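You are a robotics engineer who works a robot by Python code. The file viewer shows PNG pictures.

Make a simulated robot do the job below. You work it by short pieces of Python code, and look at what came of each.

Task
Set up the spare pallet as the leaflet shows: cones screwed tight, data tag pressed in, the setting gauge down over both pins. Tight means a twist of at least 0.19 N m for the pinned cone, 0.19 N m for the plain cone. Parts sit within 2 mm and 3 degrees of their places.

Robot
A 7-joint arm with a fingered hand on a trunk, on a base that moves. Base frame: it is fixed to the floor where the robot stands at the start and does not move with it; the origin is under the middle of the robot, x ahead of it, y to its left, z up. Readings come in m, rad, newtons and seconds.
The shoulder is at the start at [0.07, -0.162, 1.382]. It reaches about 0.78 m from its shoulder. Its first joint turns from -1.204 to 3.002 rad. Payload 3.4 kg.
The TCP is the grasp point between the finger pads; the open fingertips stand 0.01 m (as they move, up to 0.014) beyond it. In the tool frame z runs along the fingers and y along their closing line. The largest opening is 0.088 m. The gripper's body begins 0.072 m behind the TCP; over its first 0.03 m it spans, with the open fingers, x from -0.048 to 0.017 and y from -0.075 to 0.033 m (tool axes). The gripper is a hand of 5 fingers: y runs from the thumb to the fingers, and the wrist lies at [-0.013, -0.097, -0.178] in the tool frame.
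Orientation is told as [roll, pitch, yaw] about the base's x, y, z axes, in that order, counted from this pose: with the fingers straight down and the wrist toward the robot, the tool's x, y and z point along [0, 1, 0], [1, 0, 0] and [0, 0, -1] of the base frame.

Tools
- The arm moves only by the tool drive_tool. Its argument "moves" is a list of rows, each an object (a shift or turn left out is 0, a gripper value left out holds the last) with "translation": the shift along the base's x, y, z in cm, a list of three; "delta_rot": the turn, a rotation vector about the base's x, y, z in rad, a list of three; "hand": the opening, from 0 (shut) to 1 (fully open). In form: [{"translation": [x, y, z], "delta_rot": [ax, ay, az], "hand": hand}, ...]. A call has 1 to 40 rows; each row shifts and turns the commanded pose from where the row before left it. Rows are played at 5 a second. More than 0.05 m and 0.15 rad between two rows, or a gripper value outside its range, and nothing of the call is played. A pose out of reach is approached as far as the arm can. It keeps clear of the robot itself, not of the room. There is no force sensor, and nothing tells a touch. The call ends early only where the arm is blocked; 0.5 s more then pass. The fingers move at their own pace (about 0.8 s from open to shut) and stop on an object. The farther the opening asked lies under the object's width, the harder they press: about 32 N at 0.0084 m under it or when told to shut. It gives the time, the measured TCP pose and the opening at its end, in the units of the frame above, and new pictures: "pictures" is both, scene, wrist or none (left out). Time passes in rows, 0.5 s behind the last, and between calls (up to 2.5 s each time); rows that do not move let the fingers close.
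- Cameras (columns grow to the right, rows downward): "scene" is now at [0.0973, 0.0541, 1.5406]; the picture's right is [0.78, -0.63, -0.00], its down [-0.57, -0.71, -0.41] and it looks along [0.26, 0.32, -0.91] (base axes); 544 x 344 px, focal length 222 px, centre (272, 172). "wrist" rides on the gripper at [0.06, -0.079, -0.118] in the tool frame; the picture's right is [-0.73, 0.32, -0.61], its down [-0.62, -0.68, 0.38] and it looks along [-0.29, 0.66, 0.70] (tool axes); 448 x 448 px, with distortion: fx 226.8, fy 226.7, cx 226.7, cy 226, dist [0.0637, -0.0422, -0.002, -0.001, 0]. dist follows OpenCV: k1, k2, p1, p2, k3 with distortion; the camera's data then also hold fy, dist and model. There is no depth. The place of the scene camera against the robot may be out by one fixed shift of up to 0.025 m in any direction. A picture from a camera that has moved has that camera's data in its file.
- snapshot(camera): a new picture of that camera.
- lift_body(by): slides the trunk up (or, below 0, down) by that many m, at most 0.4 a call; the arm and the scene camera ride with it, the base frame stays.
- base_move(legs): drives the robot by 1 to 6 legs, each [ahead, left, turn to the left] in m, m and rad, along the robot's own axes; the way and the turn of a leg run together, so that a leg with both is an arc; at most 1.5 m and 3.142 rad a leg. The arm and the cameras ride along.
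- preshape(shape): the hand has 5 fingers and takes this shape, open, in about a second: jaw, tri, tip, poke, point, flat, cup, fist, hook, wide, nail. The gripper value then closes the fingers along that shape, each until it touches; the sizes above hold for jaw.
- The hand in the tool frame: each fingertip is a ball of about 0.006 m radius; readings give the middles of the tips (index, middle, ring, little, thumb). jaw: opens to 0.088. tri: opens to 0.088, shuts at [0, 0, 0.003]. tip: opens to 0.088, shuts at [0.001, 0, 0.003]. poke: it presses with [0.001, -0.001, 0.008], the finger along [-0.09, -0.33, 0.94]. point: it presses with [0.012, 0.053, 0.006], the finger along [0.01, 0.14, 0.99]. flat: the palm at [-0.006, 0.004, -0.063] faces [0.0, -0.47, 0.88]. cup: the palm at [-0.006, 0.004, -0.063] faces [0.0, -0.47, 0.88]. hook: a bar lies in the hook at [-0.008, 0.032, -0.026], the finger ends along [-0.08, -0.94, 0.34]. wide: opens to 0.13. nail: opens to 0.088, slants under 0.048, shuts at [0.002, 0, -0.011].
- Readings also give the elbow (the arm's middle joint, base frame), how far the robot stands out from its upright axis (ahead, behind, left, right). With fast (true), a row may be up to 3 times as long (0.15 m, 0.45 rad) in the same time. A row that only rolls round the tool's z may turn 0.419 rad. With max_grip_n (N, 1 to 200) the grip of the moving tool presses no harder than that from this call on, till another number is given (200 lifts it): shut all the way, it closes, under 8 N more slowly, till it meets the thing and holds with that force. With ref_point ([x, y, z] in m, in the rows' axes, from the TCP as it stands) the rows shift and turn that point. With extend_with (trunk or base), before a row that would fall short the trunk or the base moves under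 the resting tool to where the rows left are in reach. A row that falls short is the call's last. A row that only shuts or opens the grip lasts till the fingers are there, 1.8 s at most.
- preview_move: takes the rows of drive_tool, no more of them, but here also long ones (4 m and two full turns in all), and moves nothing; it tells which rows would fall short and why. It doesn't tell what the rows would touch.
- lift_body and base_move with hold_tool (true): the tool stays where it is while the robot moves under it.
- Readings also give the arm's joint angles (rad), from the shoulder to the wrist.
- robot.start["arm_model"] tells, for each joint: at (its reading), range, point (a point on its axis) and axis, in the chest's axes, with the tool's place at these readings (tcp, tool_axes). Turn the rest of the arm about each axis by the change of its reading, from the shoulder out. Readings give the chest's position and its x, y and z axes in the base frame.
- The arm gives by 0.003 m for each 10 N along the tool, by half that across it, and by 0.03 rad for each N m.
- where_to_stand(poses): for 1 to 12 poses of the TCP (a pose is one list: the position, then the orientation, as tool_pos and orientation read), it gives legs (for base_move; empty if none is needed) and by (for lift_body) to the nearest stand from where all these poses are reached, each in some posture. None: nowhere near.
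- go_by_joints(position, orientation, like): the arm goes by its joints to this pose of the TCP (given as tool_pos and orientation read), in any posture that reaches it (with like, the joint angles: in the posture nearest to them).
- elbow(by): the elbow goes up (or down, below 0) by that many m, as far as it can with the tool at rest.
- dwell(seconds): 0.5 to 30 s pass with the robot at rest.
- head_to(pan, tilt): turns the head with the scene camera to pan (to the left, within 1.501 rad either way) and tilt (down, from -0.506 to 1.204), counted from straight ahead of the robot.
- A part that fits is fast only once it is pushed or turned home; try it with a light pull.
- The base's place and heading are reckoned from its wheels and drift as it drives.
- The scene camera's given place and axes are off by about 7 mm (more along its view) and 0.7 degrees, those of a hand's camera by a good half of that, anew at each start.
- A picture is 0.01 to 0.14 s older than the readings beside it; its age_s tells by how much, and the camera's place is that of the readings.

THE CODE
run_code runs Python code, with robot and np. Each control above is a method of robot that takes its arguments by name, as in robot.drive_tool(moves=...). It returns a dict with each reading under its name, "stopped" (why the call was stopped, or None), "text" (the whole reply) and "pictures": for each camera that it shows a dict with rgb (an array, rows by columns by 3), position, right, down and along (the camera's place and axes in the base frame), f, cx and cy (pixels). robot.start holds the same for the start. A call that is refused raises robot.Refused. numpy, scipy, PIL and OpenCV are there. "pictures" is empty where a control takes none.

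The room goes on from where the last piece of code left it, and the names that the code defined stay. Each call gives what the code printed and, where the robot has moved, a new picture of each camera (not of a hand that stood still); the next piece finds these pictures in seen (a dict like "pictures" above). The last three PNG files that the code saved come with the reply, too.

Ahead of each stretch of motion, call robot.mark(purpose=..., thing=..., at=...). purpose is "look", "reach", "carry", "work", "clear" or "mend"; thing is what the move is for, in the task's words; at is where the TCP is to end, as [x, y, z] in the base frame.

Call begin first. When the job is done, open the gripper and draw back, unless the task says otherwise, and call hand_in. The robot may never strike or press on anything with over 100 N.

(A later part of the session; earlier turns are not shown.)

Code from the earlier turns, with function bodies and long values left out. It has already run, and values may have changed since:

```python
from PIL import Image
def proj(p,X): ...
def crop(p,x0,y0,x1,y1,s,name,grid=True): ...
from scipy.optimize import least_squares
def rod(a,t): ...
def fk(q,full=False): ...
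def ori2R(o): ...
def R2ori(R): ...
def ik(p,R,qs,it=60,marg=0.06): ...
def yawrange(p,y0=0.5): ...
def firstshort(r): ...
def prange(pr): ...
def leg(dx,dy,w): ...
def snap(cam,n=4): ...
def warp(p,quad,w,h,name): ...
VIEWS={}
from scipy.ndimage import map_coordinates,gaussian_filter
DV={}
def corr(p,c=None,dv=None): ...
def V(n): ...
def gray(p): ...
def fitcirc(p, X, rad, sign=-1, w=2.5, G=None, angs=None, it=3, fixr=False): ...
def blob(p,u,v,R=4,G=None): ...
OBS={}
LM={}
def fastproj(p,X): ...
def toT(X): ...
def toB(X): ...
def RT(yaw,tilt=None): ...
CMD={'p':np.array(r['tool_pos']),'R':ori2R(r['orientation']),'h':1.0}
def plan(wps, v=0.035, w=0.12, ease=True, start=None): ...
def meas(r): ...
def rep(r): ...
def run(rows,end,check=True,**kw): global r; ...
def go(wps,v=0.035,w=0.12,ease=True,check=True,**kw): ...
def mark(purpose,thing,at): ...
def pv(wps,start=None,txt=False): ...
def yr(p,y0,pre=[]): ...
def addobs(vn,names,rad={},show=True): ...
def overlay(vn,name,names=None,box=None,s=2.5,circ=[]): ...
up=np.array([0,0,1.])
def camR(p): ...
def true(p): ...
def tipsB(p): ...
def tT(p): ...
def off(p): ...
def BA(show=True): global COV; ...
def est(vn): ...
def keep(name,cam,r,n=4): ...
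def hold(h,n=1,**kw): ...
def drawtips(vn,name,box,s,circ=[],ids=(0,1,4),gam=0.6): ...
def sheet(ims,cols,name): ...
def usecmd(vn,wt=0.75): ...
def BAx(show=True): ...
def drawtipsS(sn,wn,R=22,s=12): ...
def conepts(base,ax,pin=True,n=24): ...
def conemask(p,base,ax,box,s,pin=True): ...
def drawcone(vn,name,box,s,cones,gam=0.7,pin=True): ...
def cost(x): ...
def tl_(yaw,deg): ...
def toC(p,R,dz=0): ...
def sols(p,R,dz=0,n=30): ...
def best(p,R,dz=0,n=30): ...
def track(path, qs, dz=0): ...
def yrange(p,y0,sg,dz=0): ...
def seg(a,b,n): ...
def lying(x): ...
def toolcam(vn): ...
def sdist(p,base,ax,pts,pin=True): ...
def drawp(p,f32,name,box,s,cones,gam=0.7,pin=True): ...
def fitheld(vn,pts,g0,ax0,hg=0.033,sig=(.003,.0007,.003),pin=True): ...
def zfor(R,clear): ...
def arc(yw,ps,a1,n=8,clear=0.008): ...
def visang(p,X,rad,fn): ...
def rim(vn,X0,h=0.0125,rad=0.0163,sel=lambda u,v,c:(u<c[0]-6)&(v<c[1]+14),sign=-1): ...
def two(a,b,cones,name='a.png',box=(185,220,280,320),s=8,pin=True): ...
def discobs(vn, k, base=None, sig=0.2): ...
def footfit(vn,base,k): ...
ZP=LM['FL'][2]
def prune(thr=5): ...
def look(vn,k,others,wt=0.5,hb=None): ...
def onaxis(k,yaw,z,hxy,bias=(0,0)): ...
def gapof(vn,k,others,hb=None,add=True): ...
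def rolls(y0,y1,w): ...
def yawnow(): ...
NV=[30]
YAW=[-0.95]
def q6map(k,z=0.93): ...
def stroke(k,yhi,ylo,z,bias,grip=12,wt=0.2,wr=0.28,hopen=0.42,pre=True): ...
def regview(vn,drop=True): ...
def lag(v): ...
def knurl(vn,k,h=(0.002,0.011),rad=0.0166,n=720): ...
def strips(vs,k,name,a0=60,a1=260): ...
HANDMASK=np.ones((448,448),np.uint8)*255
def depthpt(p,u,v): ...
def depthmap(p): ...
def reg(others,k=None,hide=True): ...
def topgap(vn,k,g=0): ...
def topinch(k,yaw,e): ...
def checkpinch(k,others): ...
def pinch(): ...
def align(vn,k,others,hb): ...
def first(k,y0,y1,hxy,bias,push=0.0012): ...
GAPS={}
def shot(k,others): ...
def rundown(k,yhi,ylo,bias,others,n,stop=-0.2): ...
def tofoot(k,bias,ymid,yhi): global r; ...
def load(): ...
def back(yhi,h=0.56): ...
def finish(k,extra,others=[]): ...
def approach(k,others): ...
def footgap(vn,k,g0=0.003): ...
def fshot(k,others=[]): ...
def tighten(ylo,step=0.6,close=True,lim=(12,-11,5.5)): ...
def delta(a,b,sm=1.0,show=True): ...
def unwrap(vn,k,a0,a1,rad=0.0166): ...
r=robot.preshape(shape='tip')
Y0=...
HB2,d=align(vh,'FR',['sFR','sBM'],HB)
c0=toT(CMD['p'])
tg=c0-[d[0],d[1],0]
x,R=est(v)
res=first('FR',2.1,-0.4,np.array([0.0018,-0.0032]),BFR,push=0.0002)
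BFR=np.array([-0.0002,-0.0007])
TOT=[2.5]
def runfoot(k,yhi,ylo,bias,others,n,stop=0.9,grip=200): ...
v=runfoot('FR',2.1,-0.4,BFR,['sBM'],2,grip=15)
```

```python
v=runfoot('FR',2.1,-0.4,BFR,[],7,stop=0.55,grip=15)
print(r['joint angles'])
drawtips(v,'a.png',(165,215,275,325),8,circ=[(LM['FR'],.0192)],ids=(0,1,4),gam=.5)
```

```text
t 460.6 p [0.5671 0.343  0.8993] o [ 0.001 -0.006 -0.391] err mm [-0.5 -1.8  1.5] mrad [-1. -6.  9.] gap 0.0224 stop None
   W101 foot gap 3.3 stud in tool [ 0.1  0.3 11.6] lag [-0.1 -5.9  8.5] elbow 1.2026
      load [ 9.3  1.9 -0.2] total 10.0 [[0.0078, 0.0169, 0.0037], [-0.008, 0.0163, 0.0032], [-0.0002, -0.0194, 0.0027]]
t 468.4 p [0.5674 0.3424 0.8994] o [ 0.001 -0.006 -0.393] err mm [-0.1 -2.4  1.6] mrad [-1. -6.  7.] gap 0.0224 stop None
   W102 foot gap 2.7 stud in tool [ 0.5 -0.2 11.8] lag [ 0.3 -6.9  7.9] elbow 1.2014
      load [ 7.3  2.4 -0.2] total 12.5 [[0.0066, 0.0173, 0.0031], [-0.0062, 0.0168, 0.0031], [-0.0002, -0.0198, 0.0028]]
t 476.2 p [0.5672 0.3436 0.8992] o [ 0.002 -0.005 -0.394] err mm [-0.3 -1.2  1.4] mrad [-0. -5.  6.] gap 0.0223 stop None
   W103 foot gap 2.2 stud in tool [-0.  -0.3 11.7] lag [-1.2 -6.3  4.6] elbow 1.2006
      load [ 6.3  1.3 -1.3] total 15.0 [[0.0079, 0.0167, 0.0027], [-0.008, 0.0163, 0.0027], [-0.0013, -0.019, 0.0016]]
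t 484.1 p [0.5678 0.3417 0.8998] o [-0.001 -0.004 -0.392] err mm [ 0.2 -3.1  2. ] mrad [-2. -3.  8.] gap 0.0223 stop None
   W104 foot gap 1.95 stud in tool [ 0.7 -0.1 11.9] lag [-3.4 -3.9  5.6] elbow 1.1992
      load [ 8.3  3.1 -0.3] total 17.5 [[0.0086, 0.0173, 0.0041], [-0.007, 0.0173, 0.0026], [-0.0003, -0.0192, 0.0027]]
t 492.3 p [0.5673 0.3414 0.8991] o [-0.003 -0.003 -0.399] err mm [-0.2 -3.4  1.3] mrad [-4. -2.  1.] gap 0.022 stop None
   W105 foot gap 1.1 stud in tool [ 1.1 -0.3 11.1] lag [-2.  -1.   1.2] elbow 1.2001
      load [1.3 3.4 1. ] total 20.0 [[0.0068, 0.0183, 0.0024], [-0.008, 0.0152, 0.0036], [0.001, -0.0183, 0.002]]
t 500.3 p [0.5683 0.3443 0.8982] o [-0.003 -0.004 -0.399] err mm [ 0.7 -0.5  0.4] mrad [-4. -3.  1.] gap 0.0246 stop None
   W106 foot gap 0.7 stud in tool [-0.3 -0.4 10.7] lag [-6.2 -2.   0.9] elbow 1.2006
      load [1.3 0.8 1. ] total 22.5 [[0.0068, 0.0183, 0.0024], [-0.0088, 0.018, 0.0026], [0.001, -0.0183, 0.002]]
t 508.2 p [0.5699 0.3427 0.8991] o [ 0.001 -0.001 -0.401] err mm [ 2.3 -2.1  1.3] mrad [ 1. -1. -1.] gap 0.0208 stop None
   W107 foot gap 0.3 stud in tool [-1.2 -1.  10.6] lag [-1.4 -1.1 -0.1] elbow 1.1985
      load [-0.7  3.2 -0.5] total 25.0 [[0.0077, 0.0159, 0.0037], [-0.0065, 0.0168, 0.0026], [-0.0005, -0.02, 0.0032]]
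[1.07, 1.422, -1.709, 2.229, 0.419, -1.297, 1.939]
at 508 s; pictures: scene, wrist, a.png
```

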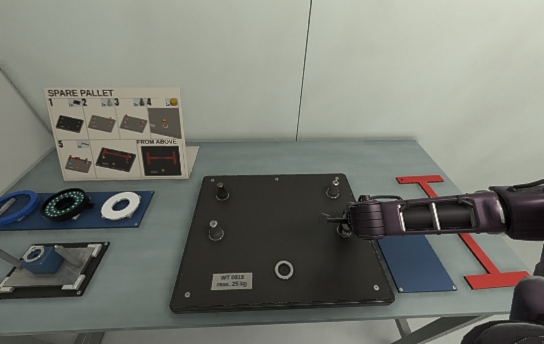

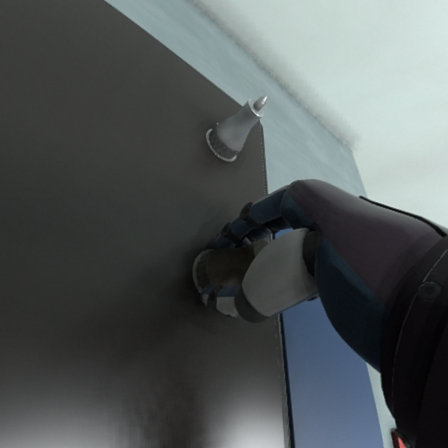

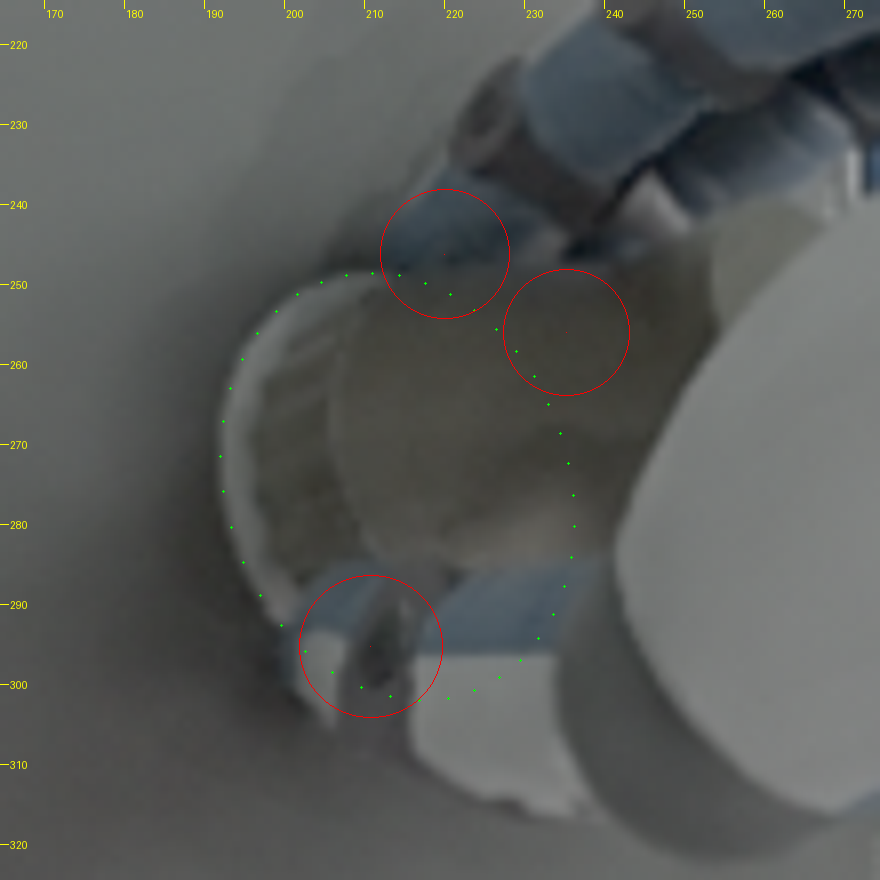

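```python
res=stroke('FR',2.0,1.0,ZP+0.0108,BFR,grip=15,wt=0.2,hopen=0.56);TOT[0]+=1.0
vs=[fshot('FR',[])];print(np.round(load(),1),[r['fingertips'][i] for i in(0,1,4)])
for i in range(3):
    t=tighten(YAW[0]-0.42,step=1,close=(i==0));vs.append(fshot('FR',['sBM'] if YAW[0]<0.5 and YAW[0]>0 else []))
    if t is not False:break
print(t,YAW)
drawtips(vs[-1],'a.png',(165,215,275,325),8,circ=[(LM['FR'],.0192)],ids=(0,1,4),gam=.5)
```

```text
t 514.7 p [0.5651 0.3448 0.8991] o [ 0.005 -0.006  1.013] err mm [-2.4  0.   1.3] mrad [ 8.  1. 13.] gap 0.0219 stop None
   W108 foot gap 0.55 stud in tool [-2.9 -0.6 10.2] lag [ 7.2  1.7 14.1] elbow 1.2274
[13.3  2.4 -4.9] [[0.0093, 0.0153, 0.0032], [-0.007, 0.0191, 0.0037], [-0.0049, -0.0196, 0.0024]]
t 516.3 p [0.5668 0.3431 0.8991] o [-0.002 -0.003  0.595] err mm [-0.7 -1.7  1.3] mrad [-0. -4. 15.] gap 0.0177 stop None
   load [15.3  1.9 -6.1] 26.4 [[0.0102, 0.0162, 0.0025], [-0.0071, 0.0177, 0.0038], [-0.0061, -0.0171, 0.0012]]
   W109 foot gap 0.45 stud in tool [-0.1  0.4 10.9] lag [ 0.2 -2.6 15. ] elbow 1.2314
True [0.5800000000000001]
at 516 s; pictures: scene, wrist, a.png
```

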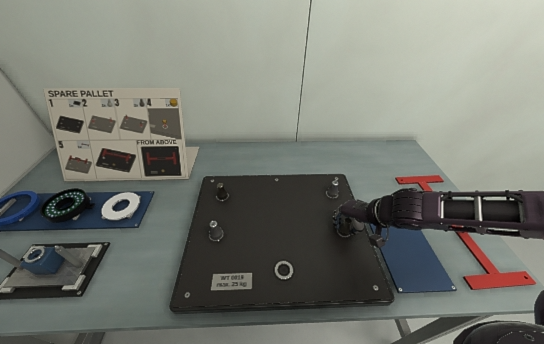

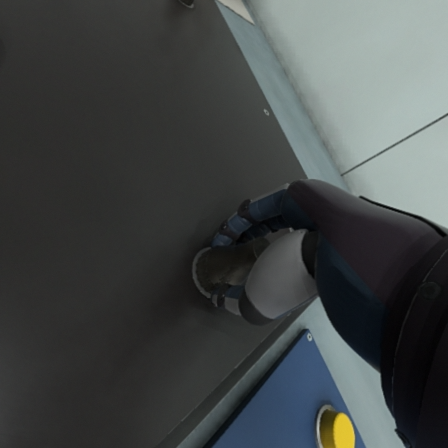

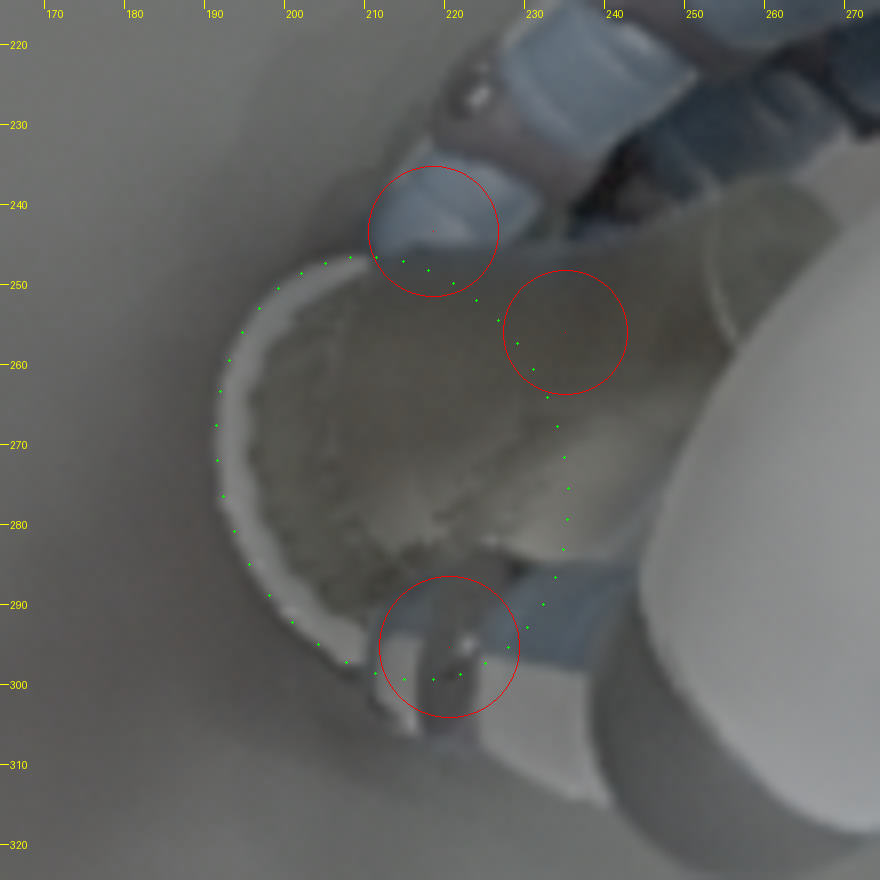

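```python
print(r['joint angles'])
finish('FR',0.15,['sBM'])
a_,b_='W%d'%(NV[0]-2),'W%d'%(NV[0]-1)
delta('W109',b_)
c=V('W109')['position']-LM['FR'];a=np.arctan2(c[1],c[0]);ims=[]
for vn in('W108','W109',a_,b_):
    I,A=unwrap(vn,'FR',a-0.7,a+1.4);J=I-gaussian_filter(I,(0.01,25));ims.append(np.clip(128+J*20,0,255))
Image.fromarray(np.vstack(ims).astype(np.uint8)).resize((1260,720),Image.BICUBIC).save('b.png')
```

```text
[0.939, 1.614, -1.604, 2.051, 0.738, -0.401, 0.73]
t 517.2 p [0.5692 0.3444 0.8991] o [ 0.001 -0.005  0.451] err mm [ 1.6 -0.4  1.3] mrad [ 3. -4. 21.] gap 0.0176 stop None
   load [21.3  1.6 -8.1] [[0.0081, 0.0162, 0.0024], [-0.0078, 0.0166, 0.0023], [-0.0081, -0.0166, 0.0005]]
  large residuals {'FR': np.float64(1.1), 'sBM': np.float64(4.8)}
W110 est-cmd [ 0.9 -0.1 -1.6] lag [-2.7 -0.7 26.4] ('stud in tool', array([-0.1, -1.2,  8.9]))
  tips [[0.0081, 0.0162, 0.0024], [-0.0078, 0.0166, 0.0023], [-0.0218, -0.004, -0.0547], [-0.0081, -0.0166, 0.0005]] q [0.948, 1.606, -1.623, 2.096, 0.527, -0.504, 1.049]
t 518.7 p [0.5671 0.3423 0.8997] o [-0.001 -0.002  0.433] err mm [-0.5 -2.5  1.9] mrad [-0. -2.  3.] gap 0.0539 stop None
  large residuals {'FR': np.float64(1.2), 'sBM': np.float64(4.9)}
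W111 est-cmd [ 1.3 -1.4 -1.3] lag [-8.   1.1  9.7] ('stud in tool', array([ 1.3, -1. ,  9.3]))
  tips [[0.0069, 0.0331, 0.0026], [-0.0083, 0.0342, 0.0029], [-0.0213, -0.0056, -0.0479], [0.0, -0.0337, 0.0022]] q [0.949, 1.607, -1.62, 2.105, 0.522, -0.525, 1.065]
W110 -> W111 shift in tool mm [-1.16 -0.48 -1.08] turn mrad (table axes) [ -4.26   0.55 -19.03] sd [0.03 0.04 0.05 0.1  0.19 0.1 ] n 11675 rms 0.0072
side force N 8.4 twist Nm: raw 0.63 less side-force share 0.53
W109 -> W111 shift in tool mm [-1.48  0.28 -0.25] turn mrad (table axes) [  -3.83    2.12 -163.66] sd [0.04 0.07 0.09 0.16 0.44 0.15] n 9197 rms 0.0152
at 519 s; pictures: scene, wrist, a.png, b.png
```

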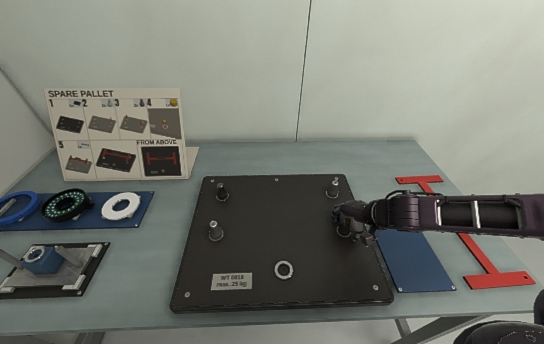

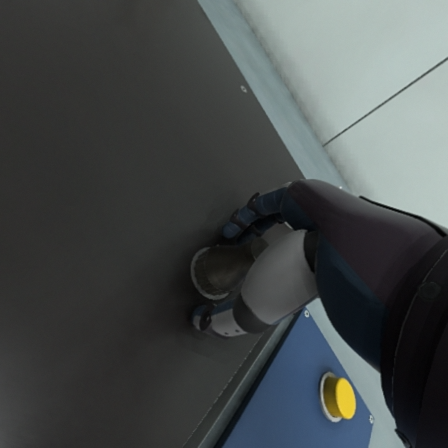

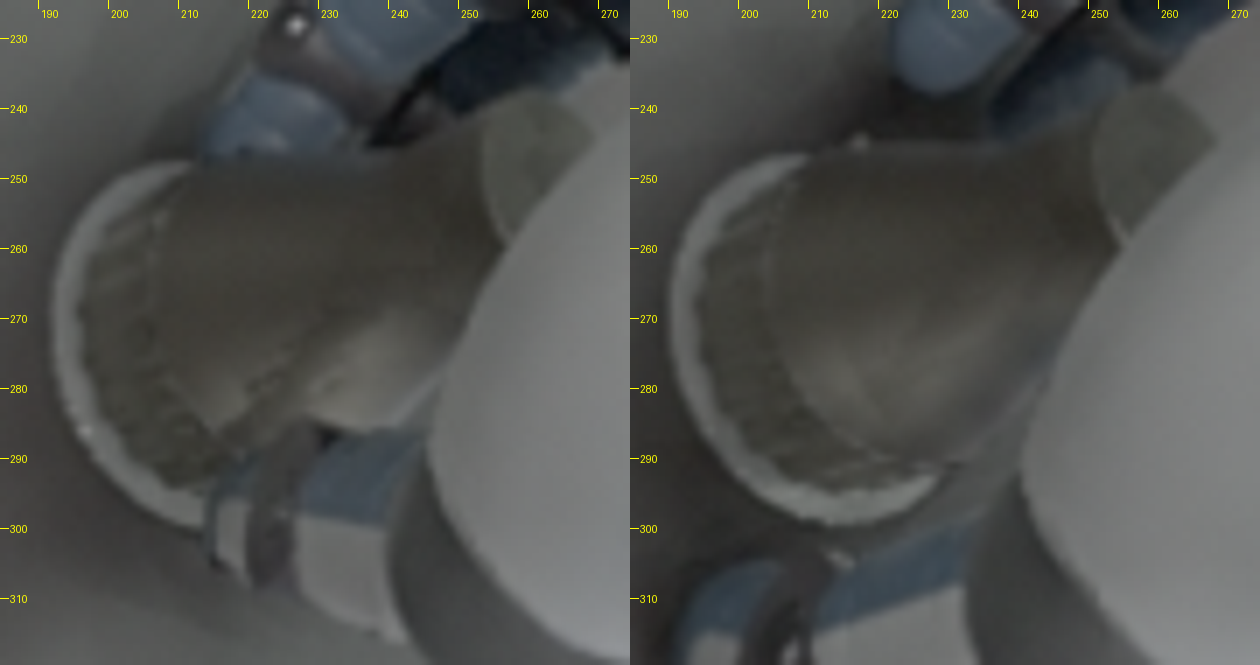

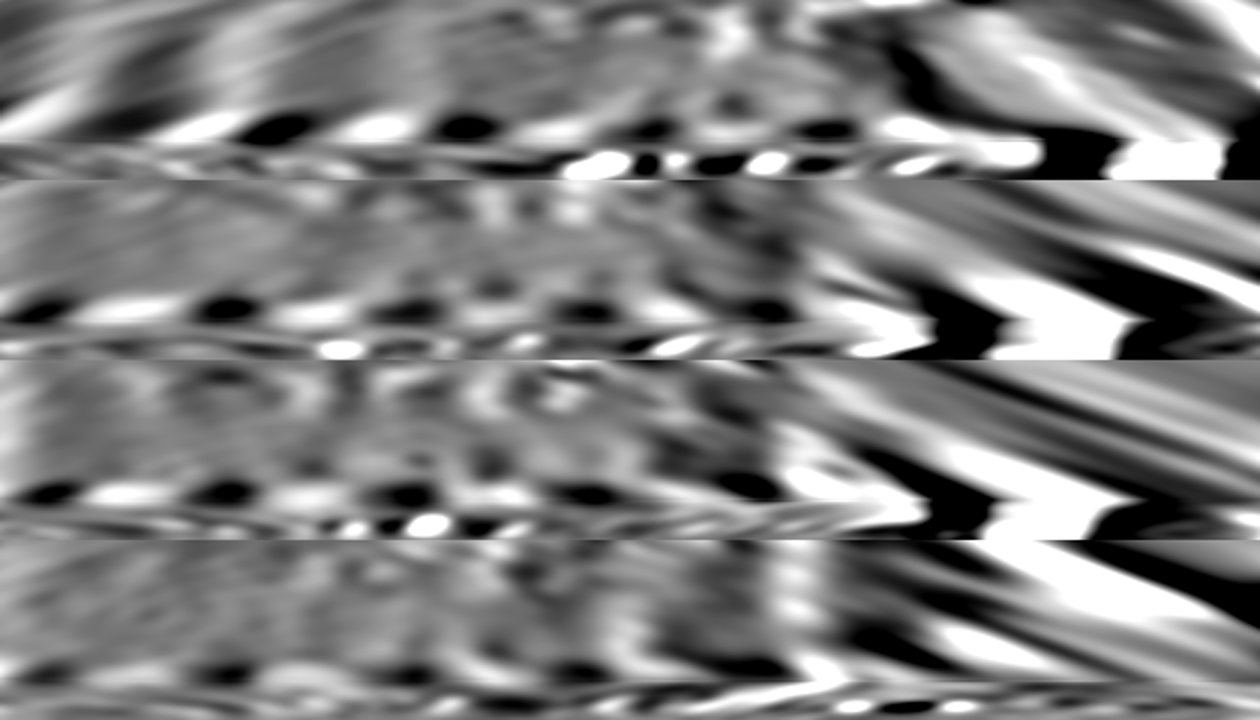

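```python
def inview(vn,X,m=15):
    p=V(vn);d=(X-p['position'])@p['along'];uv=proj(p,X)[0]
    dd=(X-p['position']);c=d/np.linalg.norm(dd)
    H,W_=p['rgb'].shape[:2]
    return c>0.55 and m<uv[0]<W_-m and m<uv[1]<H-m and (p['cam']!='wrist' or HANDMASK[int(uv[1]),int(uv[0])]>0),uv,np.linalg.norm(dd)
for k in('tag','sock'):
    print(k)
    for vn in VIEWS:
        if VIEWS[vn].get('cam')!='wrist' or vn not in DV:continue
        ok,uv,d=inview(vn,LM[k])
        if ok:print('  ',vn,uv.round(0),round(d,3),toT(V(vn)['position']).round(3),sum(1 for o in OBS if o[0]==vn))
a=crop(V('W111'),305,360,375,430,9,'a.png')
crop(V('W73'),360,130,448,230,9,'b.png')
crop(V('W96'),230,135,275,185,14,'c.png')
```

```text
tag
   W6 [226. 193.] 0.308 [0.411 0.273 1.076] 7
   W7 [248. 171.] 0.278 [0.411 0.27  1.027] 6
   W8 [247. 172.] 0.275 [0.414 0.268 1.028] 4
   W10 [284. 423.] 0.369 [0.474 0.412 1.121] 5
   W11 [272. 362.] 0.347 [0.417 0.436 0.976] 0
   W12 [273. 362.] 0.344 [0.418 0.434 0.976] 0
   W13 [281. 368.] 0.344 [0.425 0.43  0.999] 0
   W47 [210. 218.] 0.275 [0.439 0.185 1.079] 5
   W48 [234. 200.] 0.24 [0.442 0.182 1.03 ] 0
   W49 [234. 200.] 0.239 [0.443 0.182 1.03 ] 0
   W109 [344. 429.] 0.275 [0.464 0.349 1.02 ] 0
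   W110 [348. 400.] 0.281 [0.468 0.365 1.018] 0
   W111 [346. 396.] 0.282 [0.469 0.366 1.019] 0
sock
   W95 [249. 166.] 0.336 [0.553 0.244 1.067] 3
   W96 [253. 160.] 0.33 [0.556 0.245 1.056] 0
   W98 [274. 143.] 0.318 [0.556 0.241 1.019] 0
   W108 [86. 33.] 0.245 [0.47  0.309 1.02 ] 0
at 519 s; pictures: a.png, b.png, c.png
```

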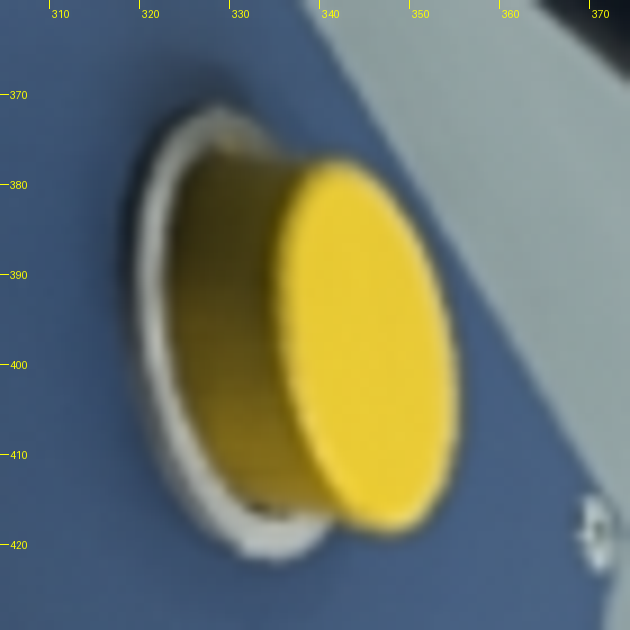

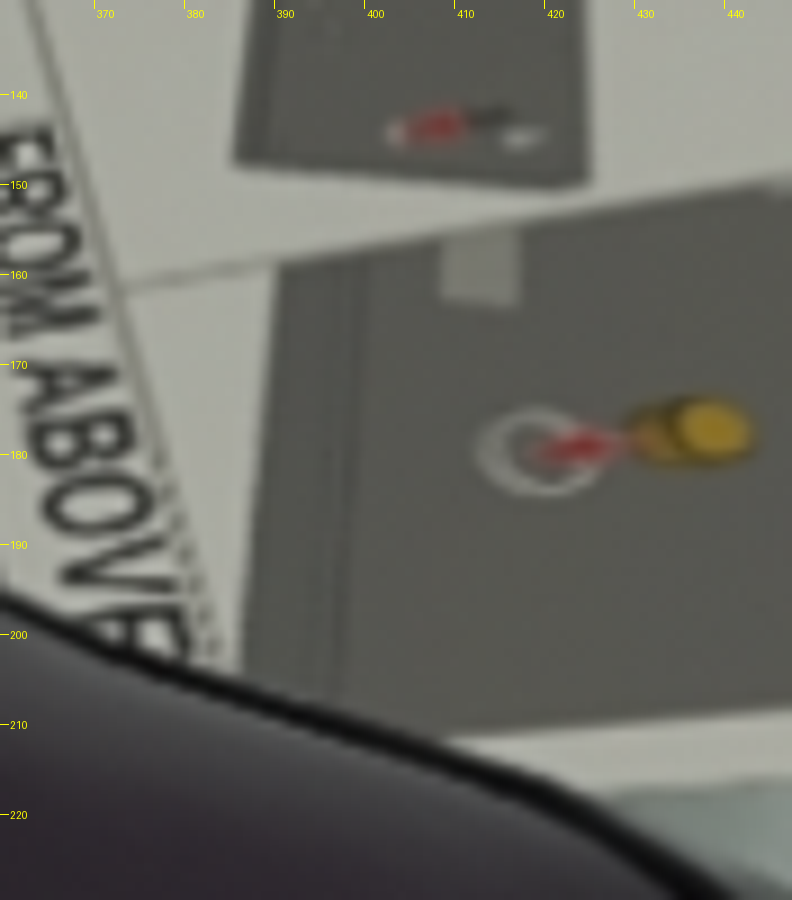

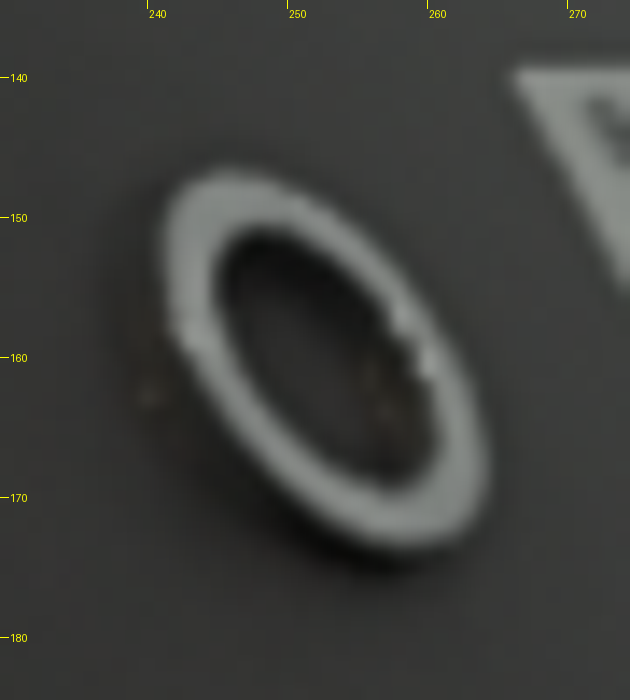

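```python
def yel(vn):
    f=VIEWS[vn]['f32'];return (f[...,0]+f[...,1])/2
def jointcirc(views,X,rad,sign,Gf,w=3,angf=None,it=3,verbose=True):
    X=np.array(X,float);A0=np.linspace(0,2*np.pi,72,endpoint=False)
    for k in range(it):
        data=[]
        for vn in views:
            p=V(vn);G=Gf(vn);A=A0 if angf is None else angf(vn,A0,X)
            ring=lambda X,rad,A:X+rad*np.stack([np.cos(A),np.sin(A),0*A],1)
            uv=proj(p,ring(X,rad,A));tn=proj(p,ring(X,rad,A+.01))-uv
            n=np.stack([tn[:,1],-tn[:,0]],1);n/=np.linalg.norm(n,axis=1)[:,None];n*=np.sign(((uv-proj(p,X))*n).sum(1))[:,None]
            s=np.arange(-w,w+.01,.125);pts=uv[:,None]+n[:,None]*s[None,:,None]
            f=lambda d:map_coordinates(G,[pts[...,1]+d*n[:,1:2],pts[...,0]+d*n[:,0:1]],order=3,mode='nearest')
            g=sign*(f(.5)-f(-.5));i=g.argmax(1);st=g.max(1);e=pts[np.arange(len(A)),i]
            ok=(i>0)&(i<len(s)-1)&(st>0.35*np.median(st))&(e>2).all(1)&(e[:,0]<G.shape[1]-3)&(e[:,1]<G.shape[0]-3)
            data.append(({k_:x for k_,x in p.items() if k_ not in('rgb','f32')},A[ok],e[ok],n[ok]))
        def res(x,split=False):
            o=[((fastproj(p,ring(x[:3],x[3],A))-e)*n).sum(1) for p,A,e,n in data];return o if split else np.concatenate(o)
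        so=least_squares(res,np.r_[X,rad],loss='soft_l1',f_scale=0.25,x_scale=1e-3);X=so.x[:3];rad=so.x[3];w=max(1.5,w*.7)
    if verbose:print(toT(X).round(4),round(rad,4),{v:(len(o),round(float(np.median(np.abs(o))),2)) for v,o in zip(views,res(so.x,True))})
    return X,rad
for vs_ in(['W6','W7','W8','W10','W47','W48'],['W6','W7','W8','W10','W47','W48','W11','W13'],['W6','W7','W8','W10','W47','W48','W11','W13','W110','W111']):
    Xt,rt=jointcirc(vs_,LM['tag']+0.002*up,0.015,-1,yel,w=4)
for vs_ in(['W95','W96','W98'],['W95','W96','W98','W108']):
    Xs,rs=jointcirc(vs_,LM['sock'],0.021,-1,lambda v:gray(VIEWS[v]),w=2)
    Xi,ri=jointcirc(vs_,Xs,0.015,1,lambda v:gray(VIEWS[v]),w=2)
print([o for o in OBS if o[1] in('sock','tag')])
```

```text
[0.623  0.1814 0.8824] 0.0149 {'W6': (53, 0.17), 'W7': (43, 0.1), 'W8': (44, 0.08), 'W10': (72, 0.25), 'W47': (54, 0.09), 'W48': (57, 0.18)}
[0.6229 0.1814 0.8825] 0.0149 {'W6': (53, 0.16), 'W7': (43, 0.16), 'W8': (43, 0.09), 'W10': (72, 0.28), 'W47': (54, 0.13), 'W48': (57, 0.18), 'W11': (72, 0.54), 'W13': (69, 0.97)}
[0.6236 0.1813 0.8819] 0.015 {'W6': (53, 0.17), 'W7': (43, 0.16), 'W8': (44, 0.16), 'W10': (72, 0.33), 'W47': (53, 0.08), 'W48': (57, 0.19), 'W11': (68, 0.27), 'W13': (58, 1.47), 'W110': (72, 0.68), 'W111': (56, 0.77)}
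[0.4661 0.5187 0.8929] 0.0212 {'W95': (72, 0.13), 'W96': (72, 0.13), 'W98': (72, 0.12)}
[0.4663 0.5183 0.8931] 0.0149 {'W95': (72, 0.12), 'W96': (72, 0.12), 'W98': (72, 0.12)}
[0.4673 0.5148 0.8947] 0.0208 {'W95': (72, 0.28), 'W96': (72, 0.25), 'W98': (72, 0.14), 'W108': (72, 0.24)}
[0.4673 0.5148 0.8947] 0.0148 {'W95': (72, 0.37), 'W96': (72, 0.25), 'W98': (72, 0.12), 'W108': (72, 0.25)}
[('S3', 'sock'), ('S4', 'sock')]
at 519 s; pictures: none, as the robot has not moved
```

```python
Xt,rt=jointcirc(['W6','W7','W8','W10','W47','W48'],LM['tag']+0.002*up,0.015,-1,yel,w=4)
LM['tag']=Xt;LM['sock']=toB([0.4662,0.5185,0.893])
def nearang(vn,A,X):
    c=V(vn)['position']-X;a=np.arctan2(c[1],c[0]);return A[np.cos(A-a)>0.1]
def blueinv(vn):
    f=VIEWS[vn]['f32'];return f[...,0]
Xh,rh=jointcirc(['W6','W7','W8','W10','W47','W48'],np.r_[Xt[:2],0.870],0.019,-1,blueinv,w=2,angf=nearang)
drawtips('W48','a.png',(205,175,260,230),16,circ=[(Xt,rt),(Xh,rh),(np.r_[Xt[:2],0.867],rh),(np.r_[Xt[:2],Xh[2]],rt)],ids=(0,),gam=.7)
q6map('sock',0.905);q6map('tag',0.882)
c0=toT(CMD['p']);tg=toT(Xt);sk=toT(LM['sock'])
for yt,ys in((0.4,-1.2),(0.4,-0.8),(0.4,-0.4),(0.4,0),(0.4,0.4),(0.4,0.8),(0.8,1.2),(0.8,1.6),(0.8,2.0),(0.8,2.4),(0.8,2.8)):
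    print(yt,ys,pv([(c0+[0,0,0.065],0.43),(tg+[0,0,0.06],yt),(tg,yt),(tg+[0,0,0.06],yt),([0.56,0.36,0.97],(yt+ys)/2),(sk+[0,0,0.05],ys),(sk+[0,0,0.008],ys)],txt=True))
```

```text
[0.623  0.1814 0.8824] 0.0149 {'W6': (53, 0.17), 'W7': (43, 0.1), 'W8': (44, 0.08), 'W10': (72, 0.25), 'W47': (54, 0.09), 'W48': (57, 0.18)}
[0.6227 0.1814 0.8702] 0.0193 {'W6': (18, 0.12), 'W7': (21, 0.26), 'W8': (19, 0.26), 'W10': (34, 0.36), 'W47': (18, 0.13), 'W48': (18, 0.37)}
sock
   yaw   -1.8  -1.5  -1.2  -0.9  -0.6  -0.3   0.0   0.3   0.6   0.9   1.2   1.5   1.8   2.1   2.4   2.7   3.0
1.10     2.13  2.15  2.15  2.12  2.04  1.90  1.70  1.43  1.15  0.95  0.86  0.91  1.03  1.19  1.36  1.53  1.68
1.14     1.96  1.99  2.00  1.98  1.93  1.82  1.64  1.38  1.09  0.85  0.72  0.74  0.86  1.02  1.20  1.37  1.52
1.18     1.79  1.83  1.84  1.84  1.80  1.72  1.57  1.34  1.05  0.77  0.58  0.56  0.69  0.86  1.04  1.21  1.36
1.22     1.62  1.65  1.67  1.67  1.65  1.60  1.49  1.29  1.01  0.71  0.46  0.38  0.51  0.70  0.89  1.06  1.21
1.26     1.43  1.46  1.47  1.48  1.48  1.46  1.39  1.24  0.99  0.68  0.37  0.19  0.33  0.54  0.75  0.92  1.07
1.30     1.21  1.22  1.23  1.24  1.25  1.25  1.24  1.18  1.01  0.72  0.40  0.10  0.19  0.43  0.63  0.80  0.93
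tag
   yaw   -1.8  -1.5  -1.2  -0.9  -0.6  -0.3   0.0   0.3   0.6   0.9   1.2   1.5   1.8   2.1   2.4   2.7   3.0
1.10     1.77  1.64  1.48  1.28  1.07  0.88  0.78  0.81  0.97  1.18  1.43  1.69   far   far   far   far   far
1.14     1.66  1.54  1.39  1.19  0.98  0.77  0.63  0.65  0.80  1.03  1.28  1.52   far   far   far   far   far
1.18     1.53  1.42  1.28  1.10  0.88  0.65  0.48  0.48  0.66  0.90  1.16  1.41   far   far   far   far   far
1.22     1.36  1.28  1.15  0.98  0.77  0.53  0.31  0.32  0.54  0.81  1.09     -   far   far   far   far   far
1.26     1.14  1.08  0.98  0.83  0.64  0.39  0.13  0.21  0.51  0.87     -     -   far   far   far   far   far
1.30        -  0.66  0.69  0.61  0.47  0.30  0.24     -     -     -     -     -   far   far   far   far   far
0.4 -1.2 (6, 'would fall short: row 6, 7 (row 6: joint 1, 2, 6, 7 at its end (1 is at the shoulder); short by 0.084 m and 0.349 rad; another posture of the arm reaches the last pose; with extend_with the robot looks for a place from which the rows are in reach)\nfingertips a')
0.4 -0.8 (6, 'would fall short: row 6, 7 (row 6: joint 1, 2, 4, 6 at its end (1 is at the shoulder); short by 0.063 m and 0.209 rad; another posture of the arm reaches the last pose; with extend_with the robot looks for a place from which the rows are in reach)\nfingertips a')
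0.4 -0.4 (6, 'would fall short: row 6, 7 (row 6: joint 4, 6 at its end (1 is at the shoulder); short by 0.124 m and 0.262 rad; the last pose is in reach with the trunk moved by 0.15 m; with extend_with the robot looks for a place from which the rows are in reach)\nfingertips')
0.4 0 (6, 'would fall short: row 6, 7 (row 6: joint 4 at its end (1 is at the shoulder); short by 0.113 m and 0.122 rad; the last pose is in reach with the trunk moved by 0.05 m; with extend_with the robot looks for a place from which the rows are in reach)\nfingertips at')
0.4 0.4 (6, 'would fall short: row 6, 7 (row 6: joint 4 at its end (1 is at the shoulder); short by 0.086 m and 0.0 rad; another posture of the arm reaches the last pose; with extend_with the robot looks for a place from which the rows are in reach)\nfingertips at the last ')
0.4 0.8 (6, 'would fall short: row 6 (row 6: joint 4 at its end (1 is at the shoulder); short by 0.035 m and 0.035 rad; another posture of the arm reaches the last pose; with extend_with the robot looks for a place from which the rows are in reach)\nfingertips at the last p')
0.8 1.2 (None, 'every row is in reach\nfingertips at the last pose, as now bent (base frame): [[0.242, 0.683, 0.899], [0.257, 0.684, 0.899], [0.27, 0.644, 0.95], [0.28, 0.643, 0.954], [0.249, 0.616, 0.9]]')
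0.8 1.6 (None, 'every row is in reach\nfingertips at the last pose, as now bent (base frame): [[0.23, 0.678, 0.899], [0.244, 0.685, 0.899], [0.271, 0.653, 0.95], [0.281, 0.656, 0.954], [0.263, 0.619, 0.9]]')
0.8 2.0 (None, 'every row is in reach\nfingertips at the last pose, as now bent (base frame): [[0.221, 0.668, 0.899], [0.231, 0.68, 0.899], [0.268, 0.661, 0.95], [0.276, 0.668, 0.954], [0.274, 0.627, 0.9]]')
0.8 2.4 (None, 'every row is in reach\nfingertips at the last pose, as now bent (base frame): [[0.216, 0.656, 0.899], [0.221, 0.67, 0.899], [0.263, 0.668, 0.95], [0.267, 0.677, 0.954], [0.281, 0.638, 0.9]]')
0.8 2.8 (None, 'every row is in reach\nfingertips at the last pose, as now bent (base frame): [[0.217, 0.642, 0.899], [0.215, 0.657, 0.899], [0.255, 0.671, 0.95], [0.256, 0.681, 0.954], [0.283, 0.651, 0.9]]')
at 519 s; pictures: scene, wrist, a.png
```

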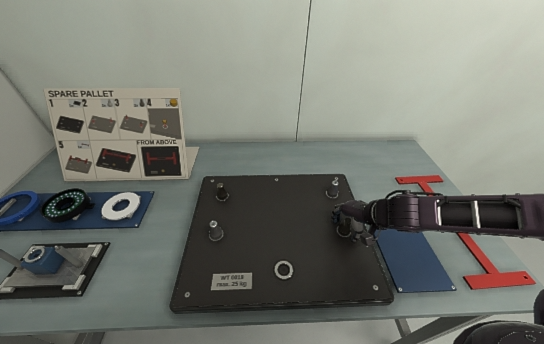

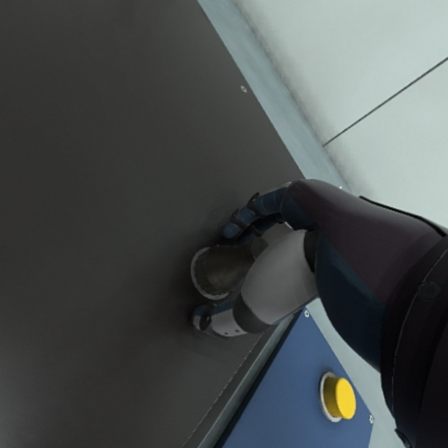

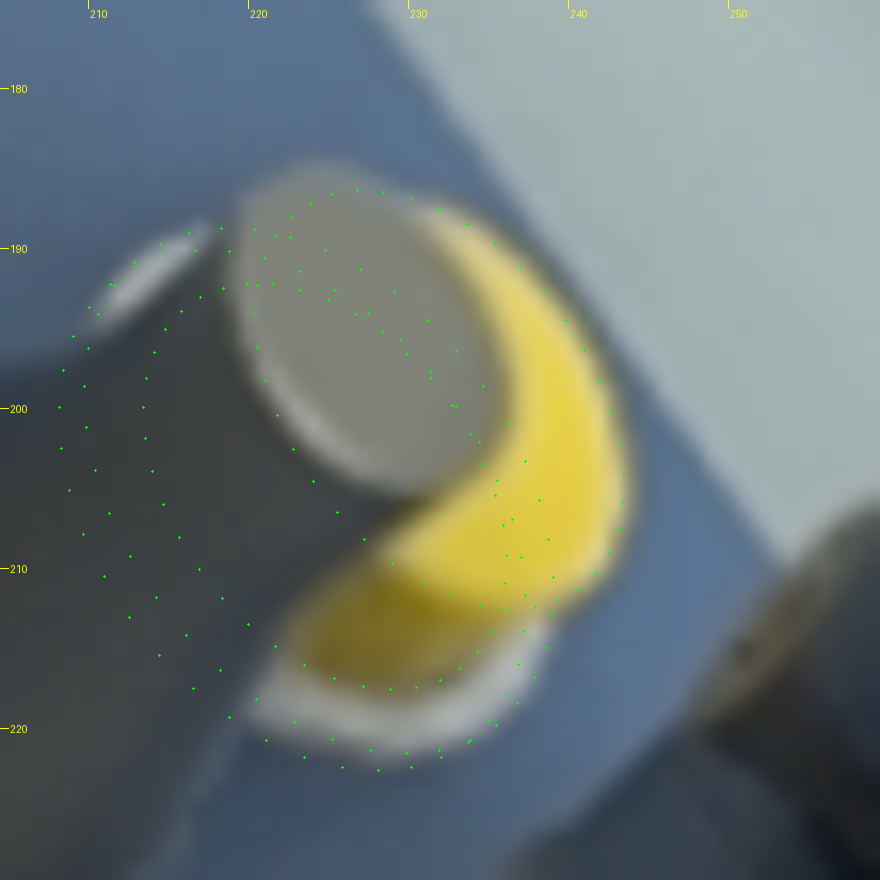

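```python
YT=0.7
mark('clear','plain black cone',c0+[0,0,0.06])
go1=[(c0+[0,0,0.045],0.45,0.66),(c0+[0.003,-0.012,0.066],0.48,0.72),([0.603,0.24,0.955],0.62,0.9),(tg+[0,0,0.042],YT,1.0)]
mark('reach','data tag',tg)
res=go(go1,v=0.028,w=0.12);YAW[0]=YT
r=robot.preshape(shape='tip');CMD['h']=1.0
vt='W%d'%NV[0];NV[0]+=1;keep(vt,'wrist',r);usecmd(vt,0.5);DV[vt]=np.zeros(6);VIEWS[vt]['sig']=1
overlay(vt,'a.png',s=2,circ=[(Xt,rt)]);print(r['joint angles'],r['elbow'])
```

```text
t 521.3 p [0.6245 0.1796 0.927 ] o [-0.003 -0.002  0.707] err mm [ 1.5 -1.8  2.6] mrad [-1. -3.  7.] gap 0.0813 stop None
[1.052, 1.674, -1.6, 1.405, 2.402, -0.607, -1.119] [0.2569, 0.2339, 1.2354]
at 522 s; pictures: scene, wrist, a.png
```

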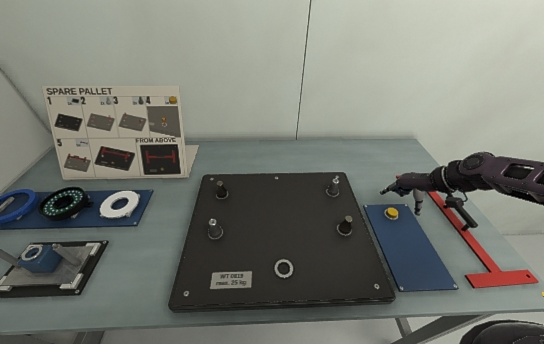

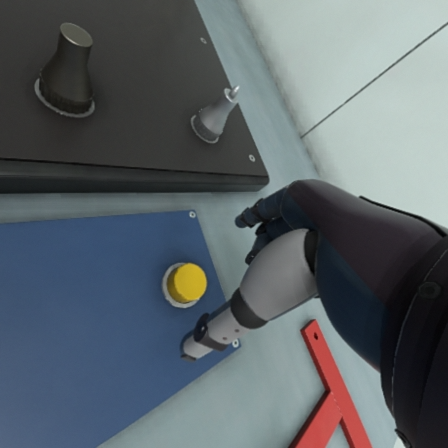

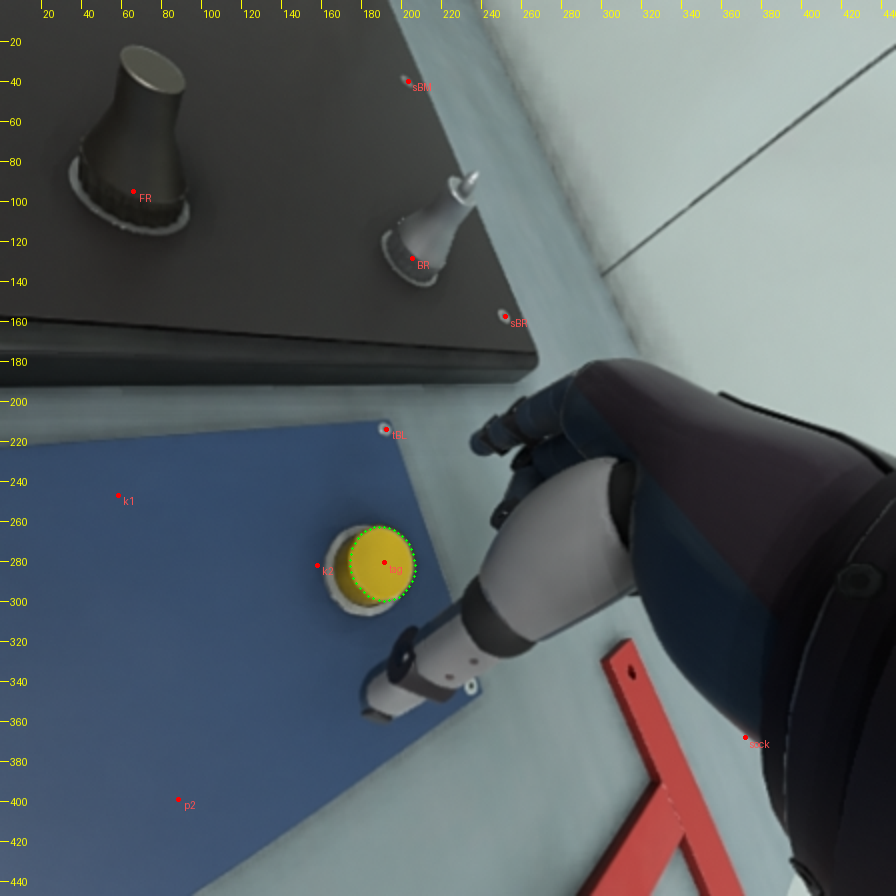

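```python
def discvis(vn,k,sig=0.3):
    p=V(vn);X=LM[k]
    def fn(u,v):return sdist(p,X,up,np.stack([u,v],1))<-1.5
    f=fitcirc(p,X,0.0192,w=2,fixr=True,angs=visang(p,X,0.0192,fn));OBS[vn,k]=(f['uv'],sig);print(k,proj(p,X)[0].round(1),f['uv'].round(1),f['n'],round(f['rms'],2))
addobs(vt,['sBM','sBR','tBL']);discvis(vt,'FR');discvis(vt,'BR',0.4)
BA(False);x,R=est(vt);e=x-CMD['p'];print('est-cmd',toT(e)*1e3,lag(vt))
for vs_ in([vt,'W6','W7','W8','W10','W47','W48'],[vt,'W10','W11','W111','W110'],[vt,'W10']):
    Xt,rt=jointcirc(vs_,Xt,0.015,-1,yel,w=3)
f=fitcirc(V(vt),np.r_[Xt[:2],0.8824],0.015,G=yel(vt),w=2);print(toT(f['X']),f['r'])
Xh,rh=jointcirc([vt,'W10','W11','W111'],np.r_[Xt[:2],0.870],0.019,-1,blueinv,w=2,angf=nearang)
drawtips(vt,'a.png',(155,255,215,315),14,circ=[(f['X'],0.015),(np.r_[f['X'][:2],0.870],.0193),(np.r_[f['X'][:2],0.870],0.015)],ids=(0,),gam=.8)
```

```text
W112 sBM [203.6  40.2] -> [202.93  40.13]
W112 sBR [252.3 157.8] -> [251.54 157.67]
W112 tBL [193. 214.] -> [193.24 214.29]
FR [66.4 95.3] [65.9 95.4] 54 0.26
BR [205.7 128.9] [204.9 128.6] 31 0.14
cost 164.8 dof 402 wrist [ 0.3 -0.9 -5.1 -3.9 -3.7  4.8] +- [0.2 0.2 0.4 0.9 0.9 0.8]
est-cmd [ 0.34221095 -1.14841842  1.41092057] [-2.4 -5.   2.6]
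[0.6229 0.1814 0.8824] 0.0149 {'W112': (71, 0.26), 'W6': (53, 0.13), 'W7': (43, 0.13), 'W8': (43, 0.01), 'W10': (72, 0.13), 'W47': (54, 0.13), 'W48': (55, 0.13)}
[0.6235 0.1816 0.8815] 0.0151 {'W112': (71, 0.34), 'W10': (72, 0.32), 'W11': (64, 0.33), 'W111': (55, 0.54), 'W110': (72, 0.45)}
[0.623  0.1814 0.882 ] 0.0149 {'W112': (71, 0.13), 'W10': (72, 0.12)}
[0.6226517  0.18140436 0.8824    ] 0.014892427108963073
[0.6229 0.1814 0.869 ] 0.0191 {'W112': (33, 0.22), 'W10': (34, 0.14), 'W11': (28, 0.13), 'W111': (21, 0.74)}
at 522 s; pictures: a.png
```

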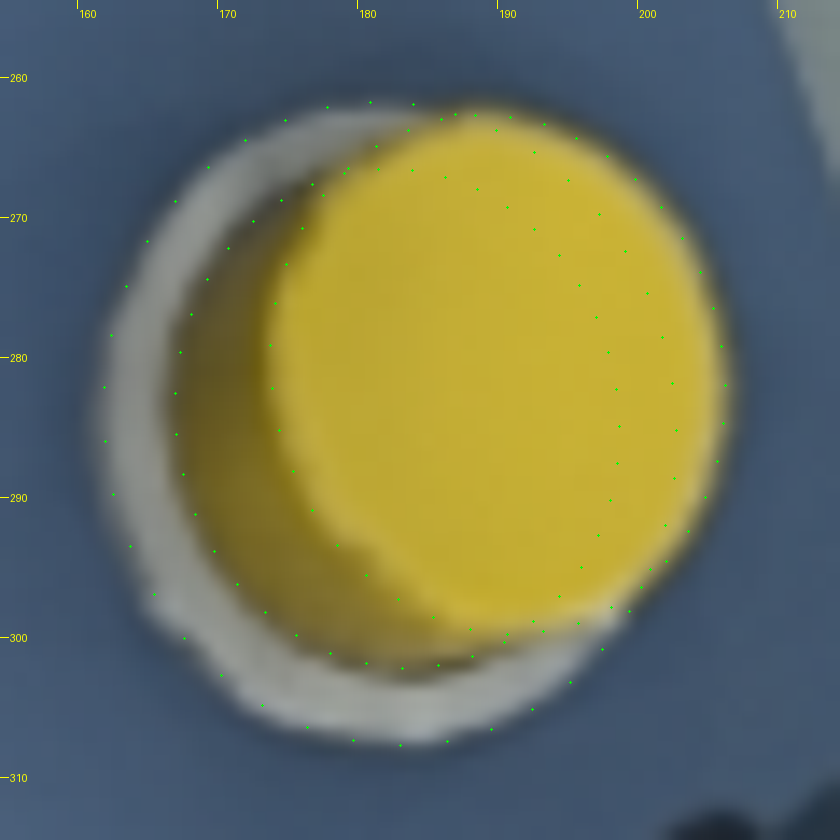

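```python
LM['tag']=toB([0.6228,0.1814,0.8824]);GTAG=np.array([0.0005,-0.0015,-0.0012])
tgc=toT(LM['tag']-RT(YT)@GTAG-e*np.array([.8,.8,.7]))
go([(tgc,YT,0.5)],v=0.015)
vn='W%d'%NV[0];NV[0]+=1;keep(vn,'wrist',r);usecmd(vn,0.6);DV[vn]=np.zeros(6);VIEWS[vn]['sig']=1
addobs(vn,['sBR'],show=False);discvis(vn,'FR');discvis(vn,'BR',0.4);regview(vn);x,R=est(vn)
f=fitcirc(V(vn),LM['tag'],0.0149,G=yel(vn),w=3,fixr=True)
print('est-cmd',toT(x-CMD['p'])*1e3,'tag in tool map',R.T@(LM['tag']-x)*1e3,'direct',R.T@(f['X']-x)*1e3,f['n'],f['rms'],r['fingertips'][0],r['fingertips'][4])
drawtips(vn,'a.png',(170,210,280,330),8,circ=[(LM['tag'],0.015),(LM['tag']-0.0126*up,.0193)],ids=(0,4),gam=.8)
```

```text
t 523.5 p [0.6255 0.1812 0.8819] o [-0.004 -0.003  0.705] err mm [ 1.5 -1.8  1.7] mrad [-1. -5.  5.] gap 0.0345 stop None
FR [72.9 41.7] [73.5 41.2] 54 0.24
BR [228.3  99.8] [228.4  99.5] 32 0.13
  large residuals {'sBR': np.float64(4.5), 'FR': np.float64(0.3), 'BR': np.float64(2.6)}
est-cmd [ 0.66178343  0.09833379 -1.04214816] tag in tool map [-0.02694101 -2.45693944 -3.22603257] direct [ 1.33179608 -1.41787426 -3.22820496] 70 0.3613547919035235 [0.001, 0.0192, 0.0033] [0.0002, -0.0215, 0.0019]
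at 524 s; pictures: scene, wrist, a.png
```

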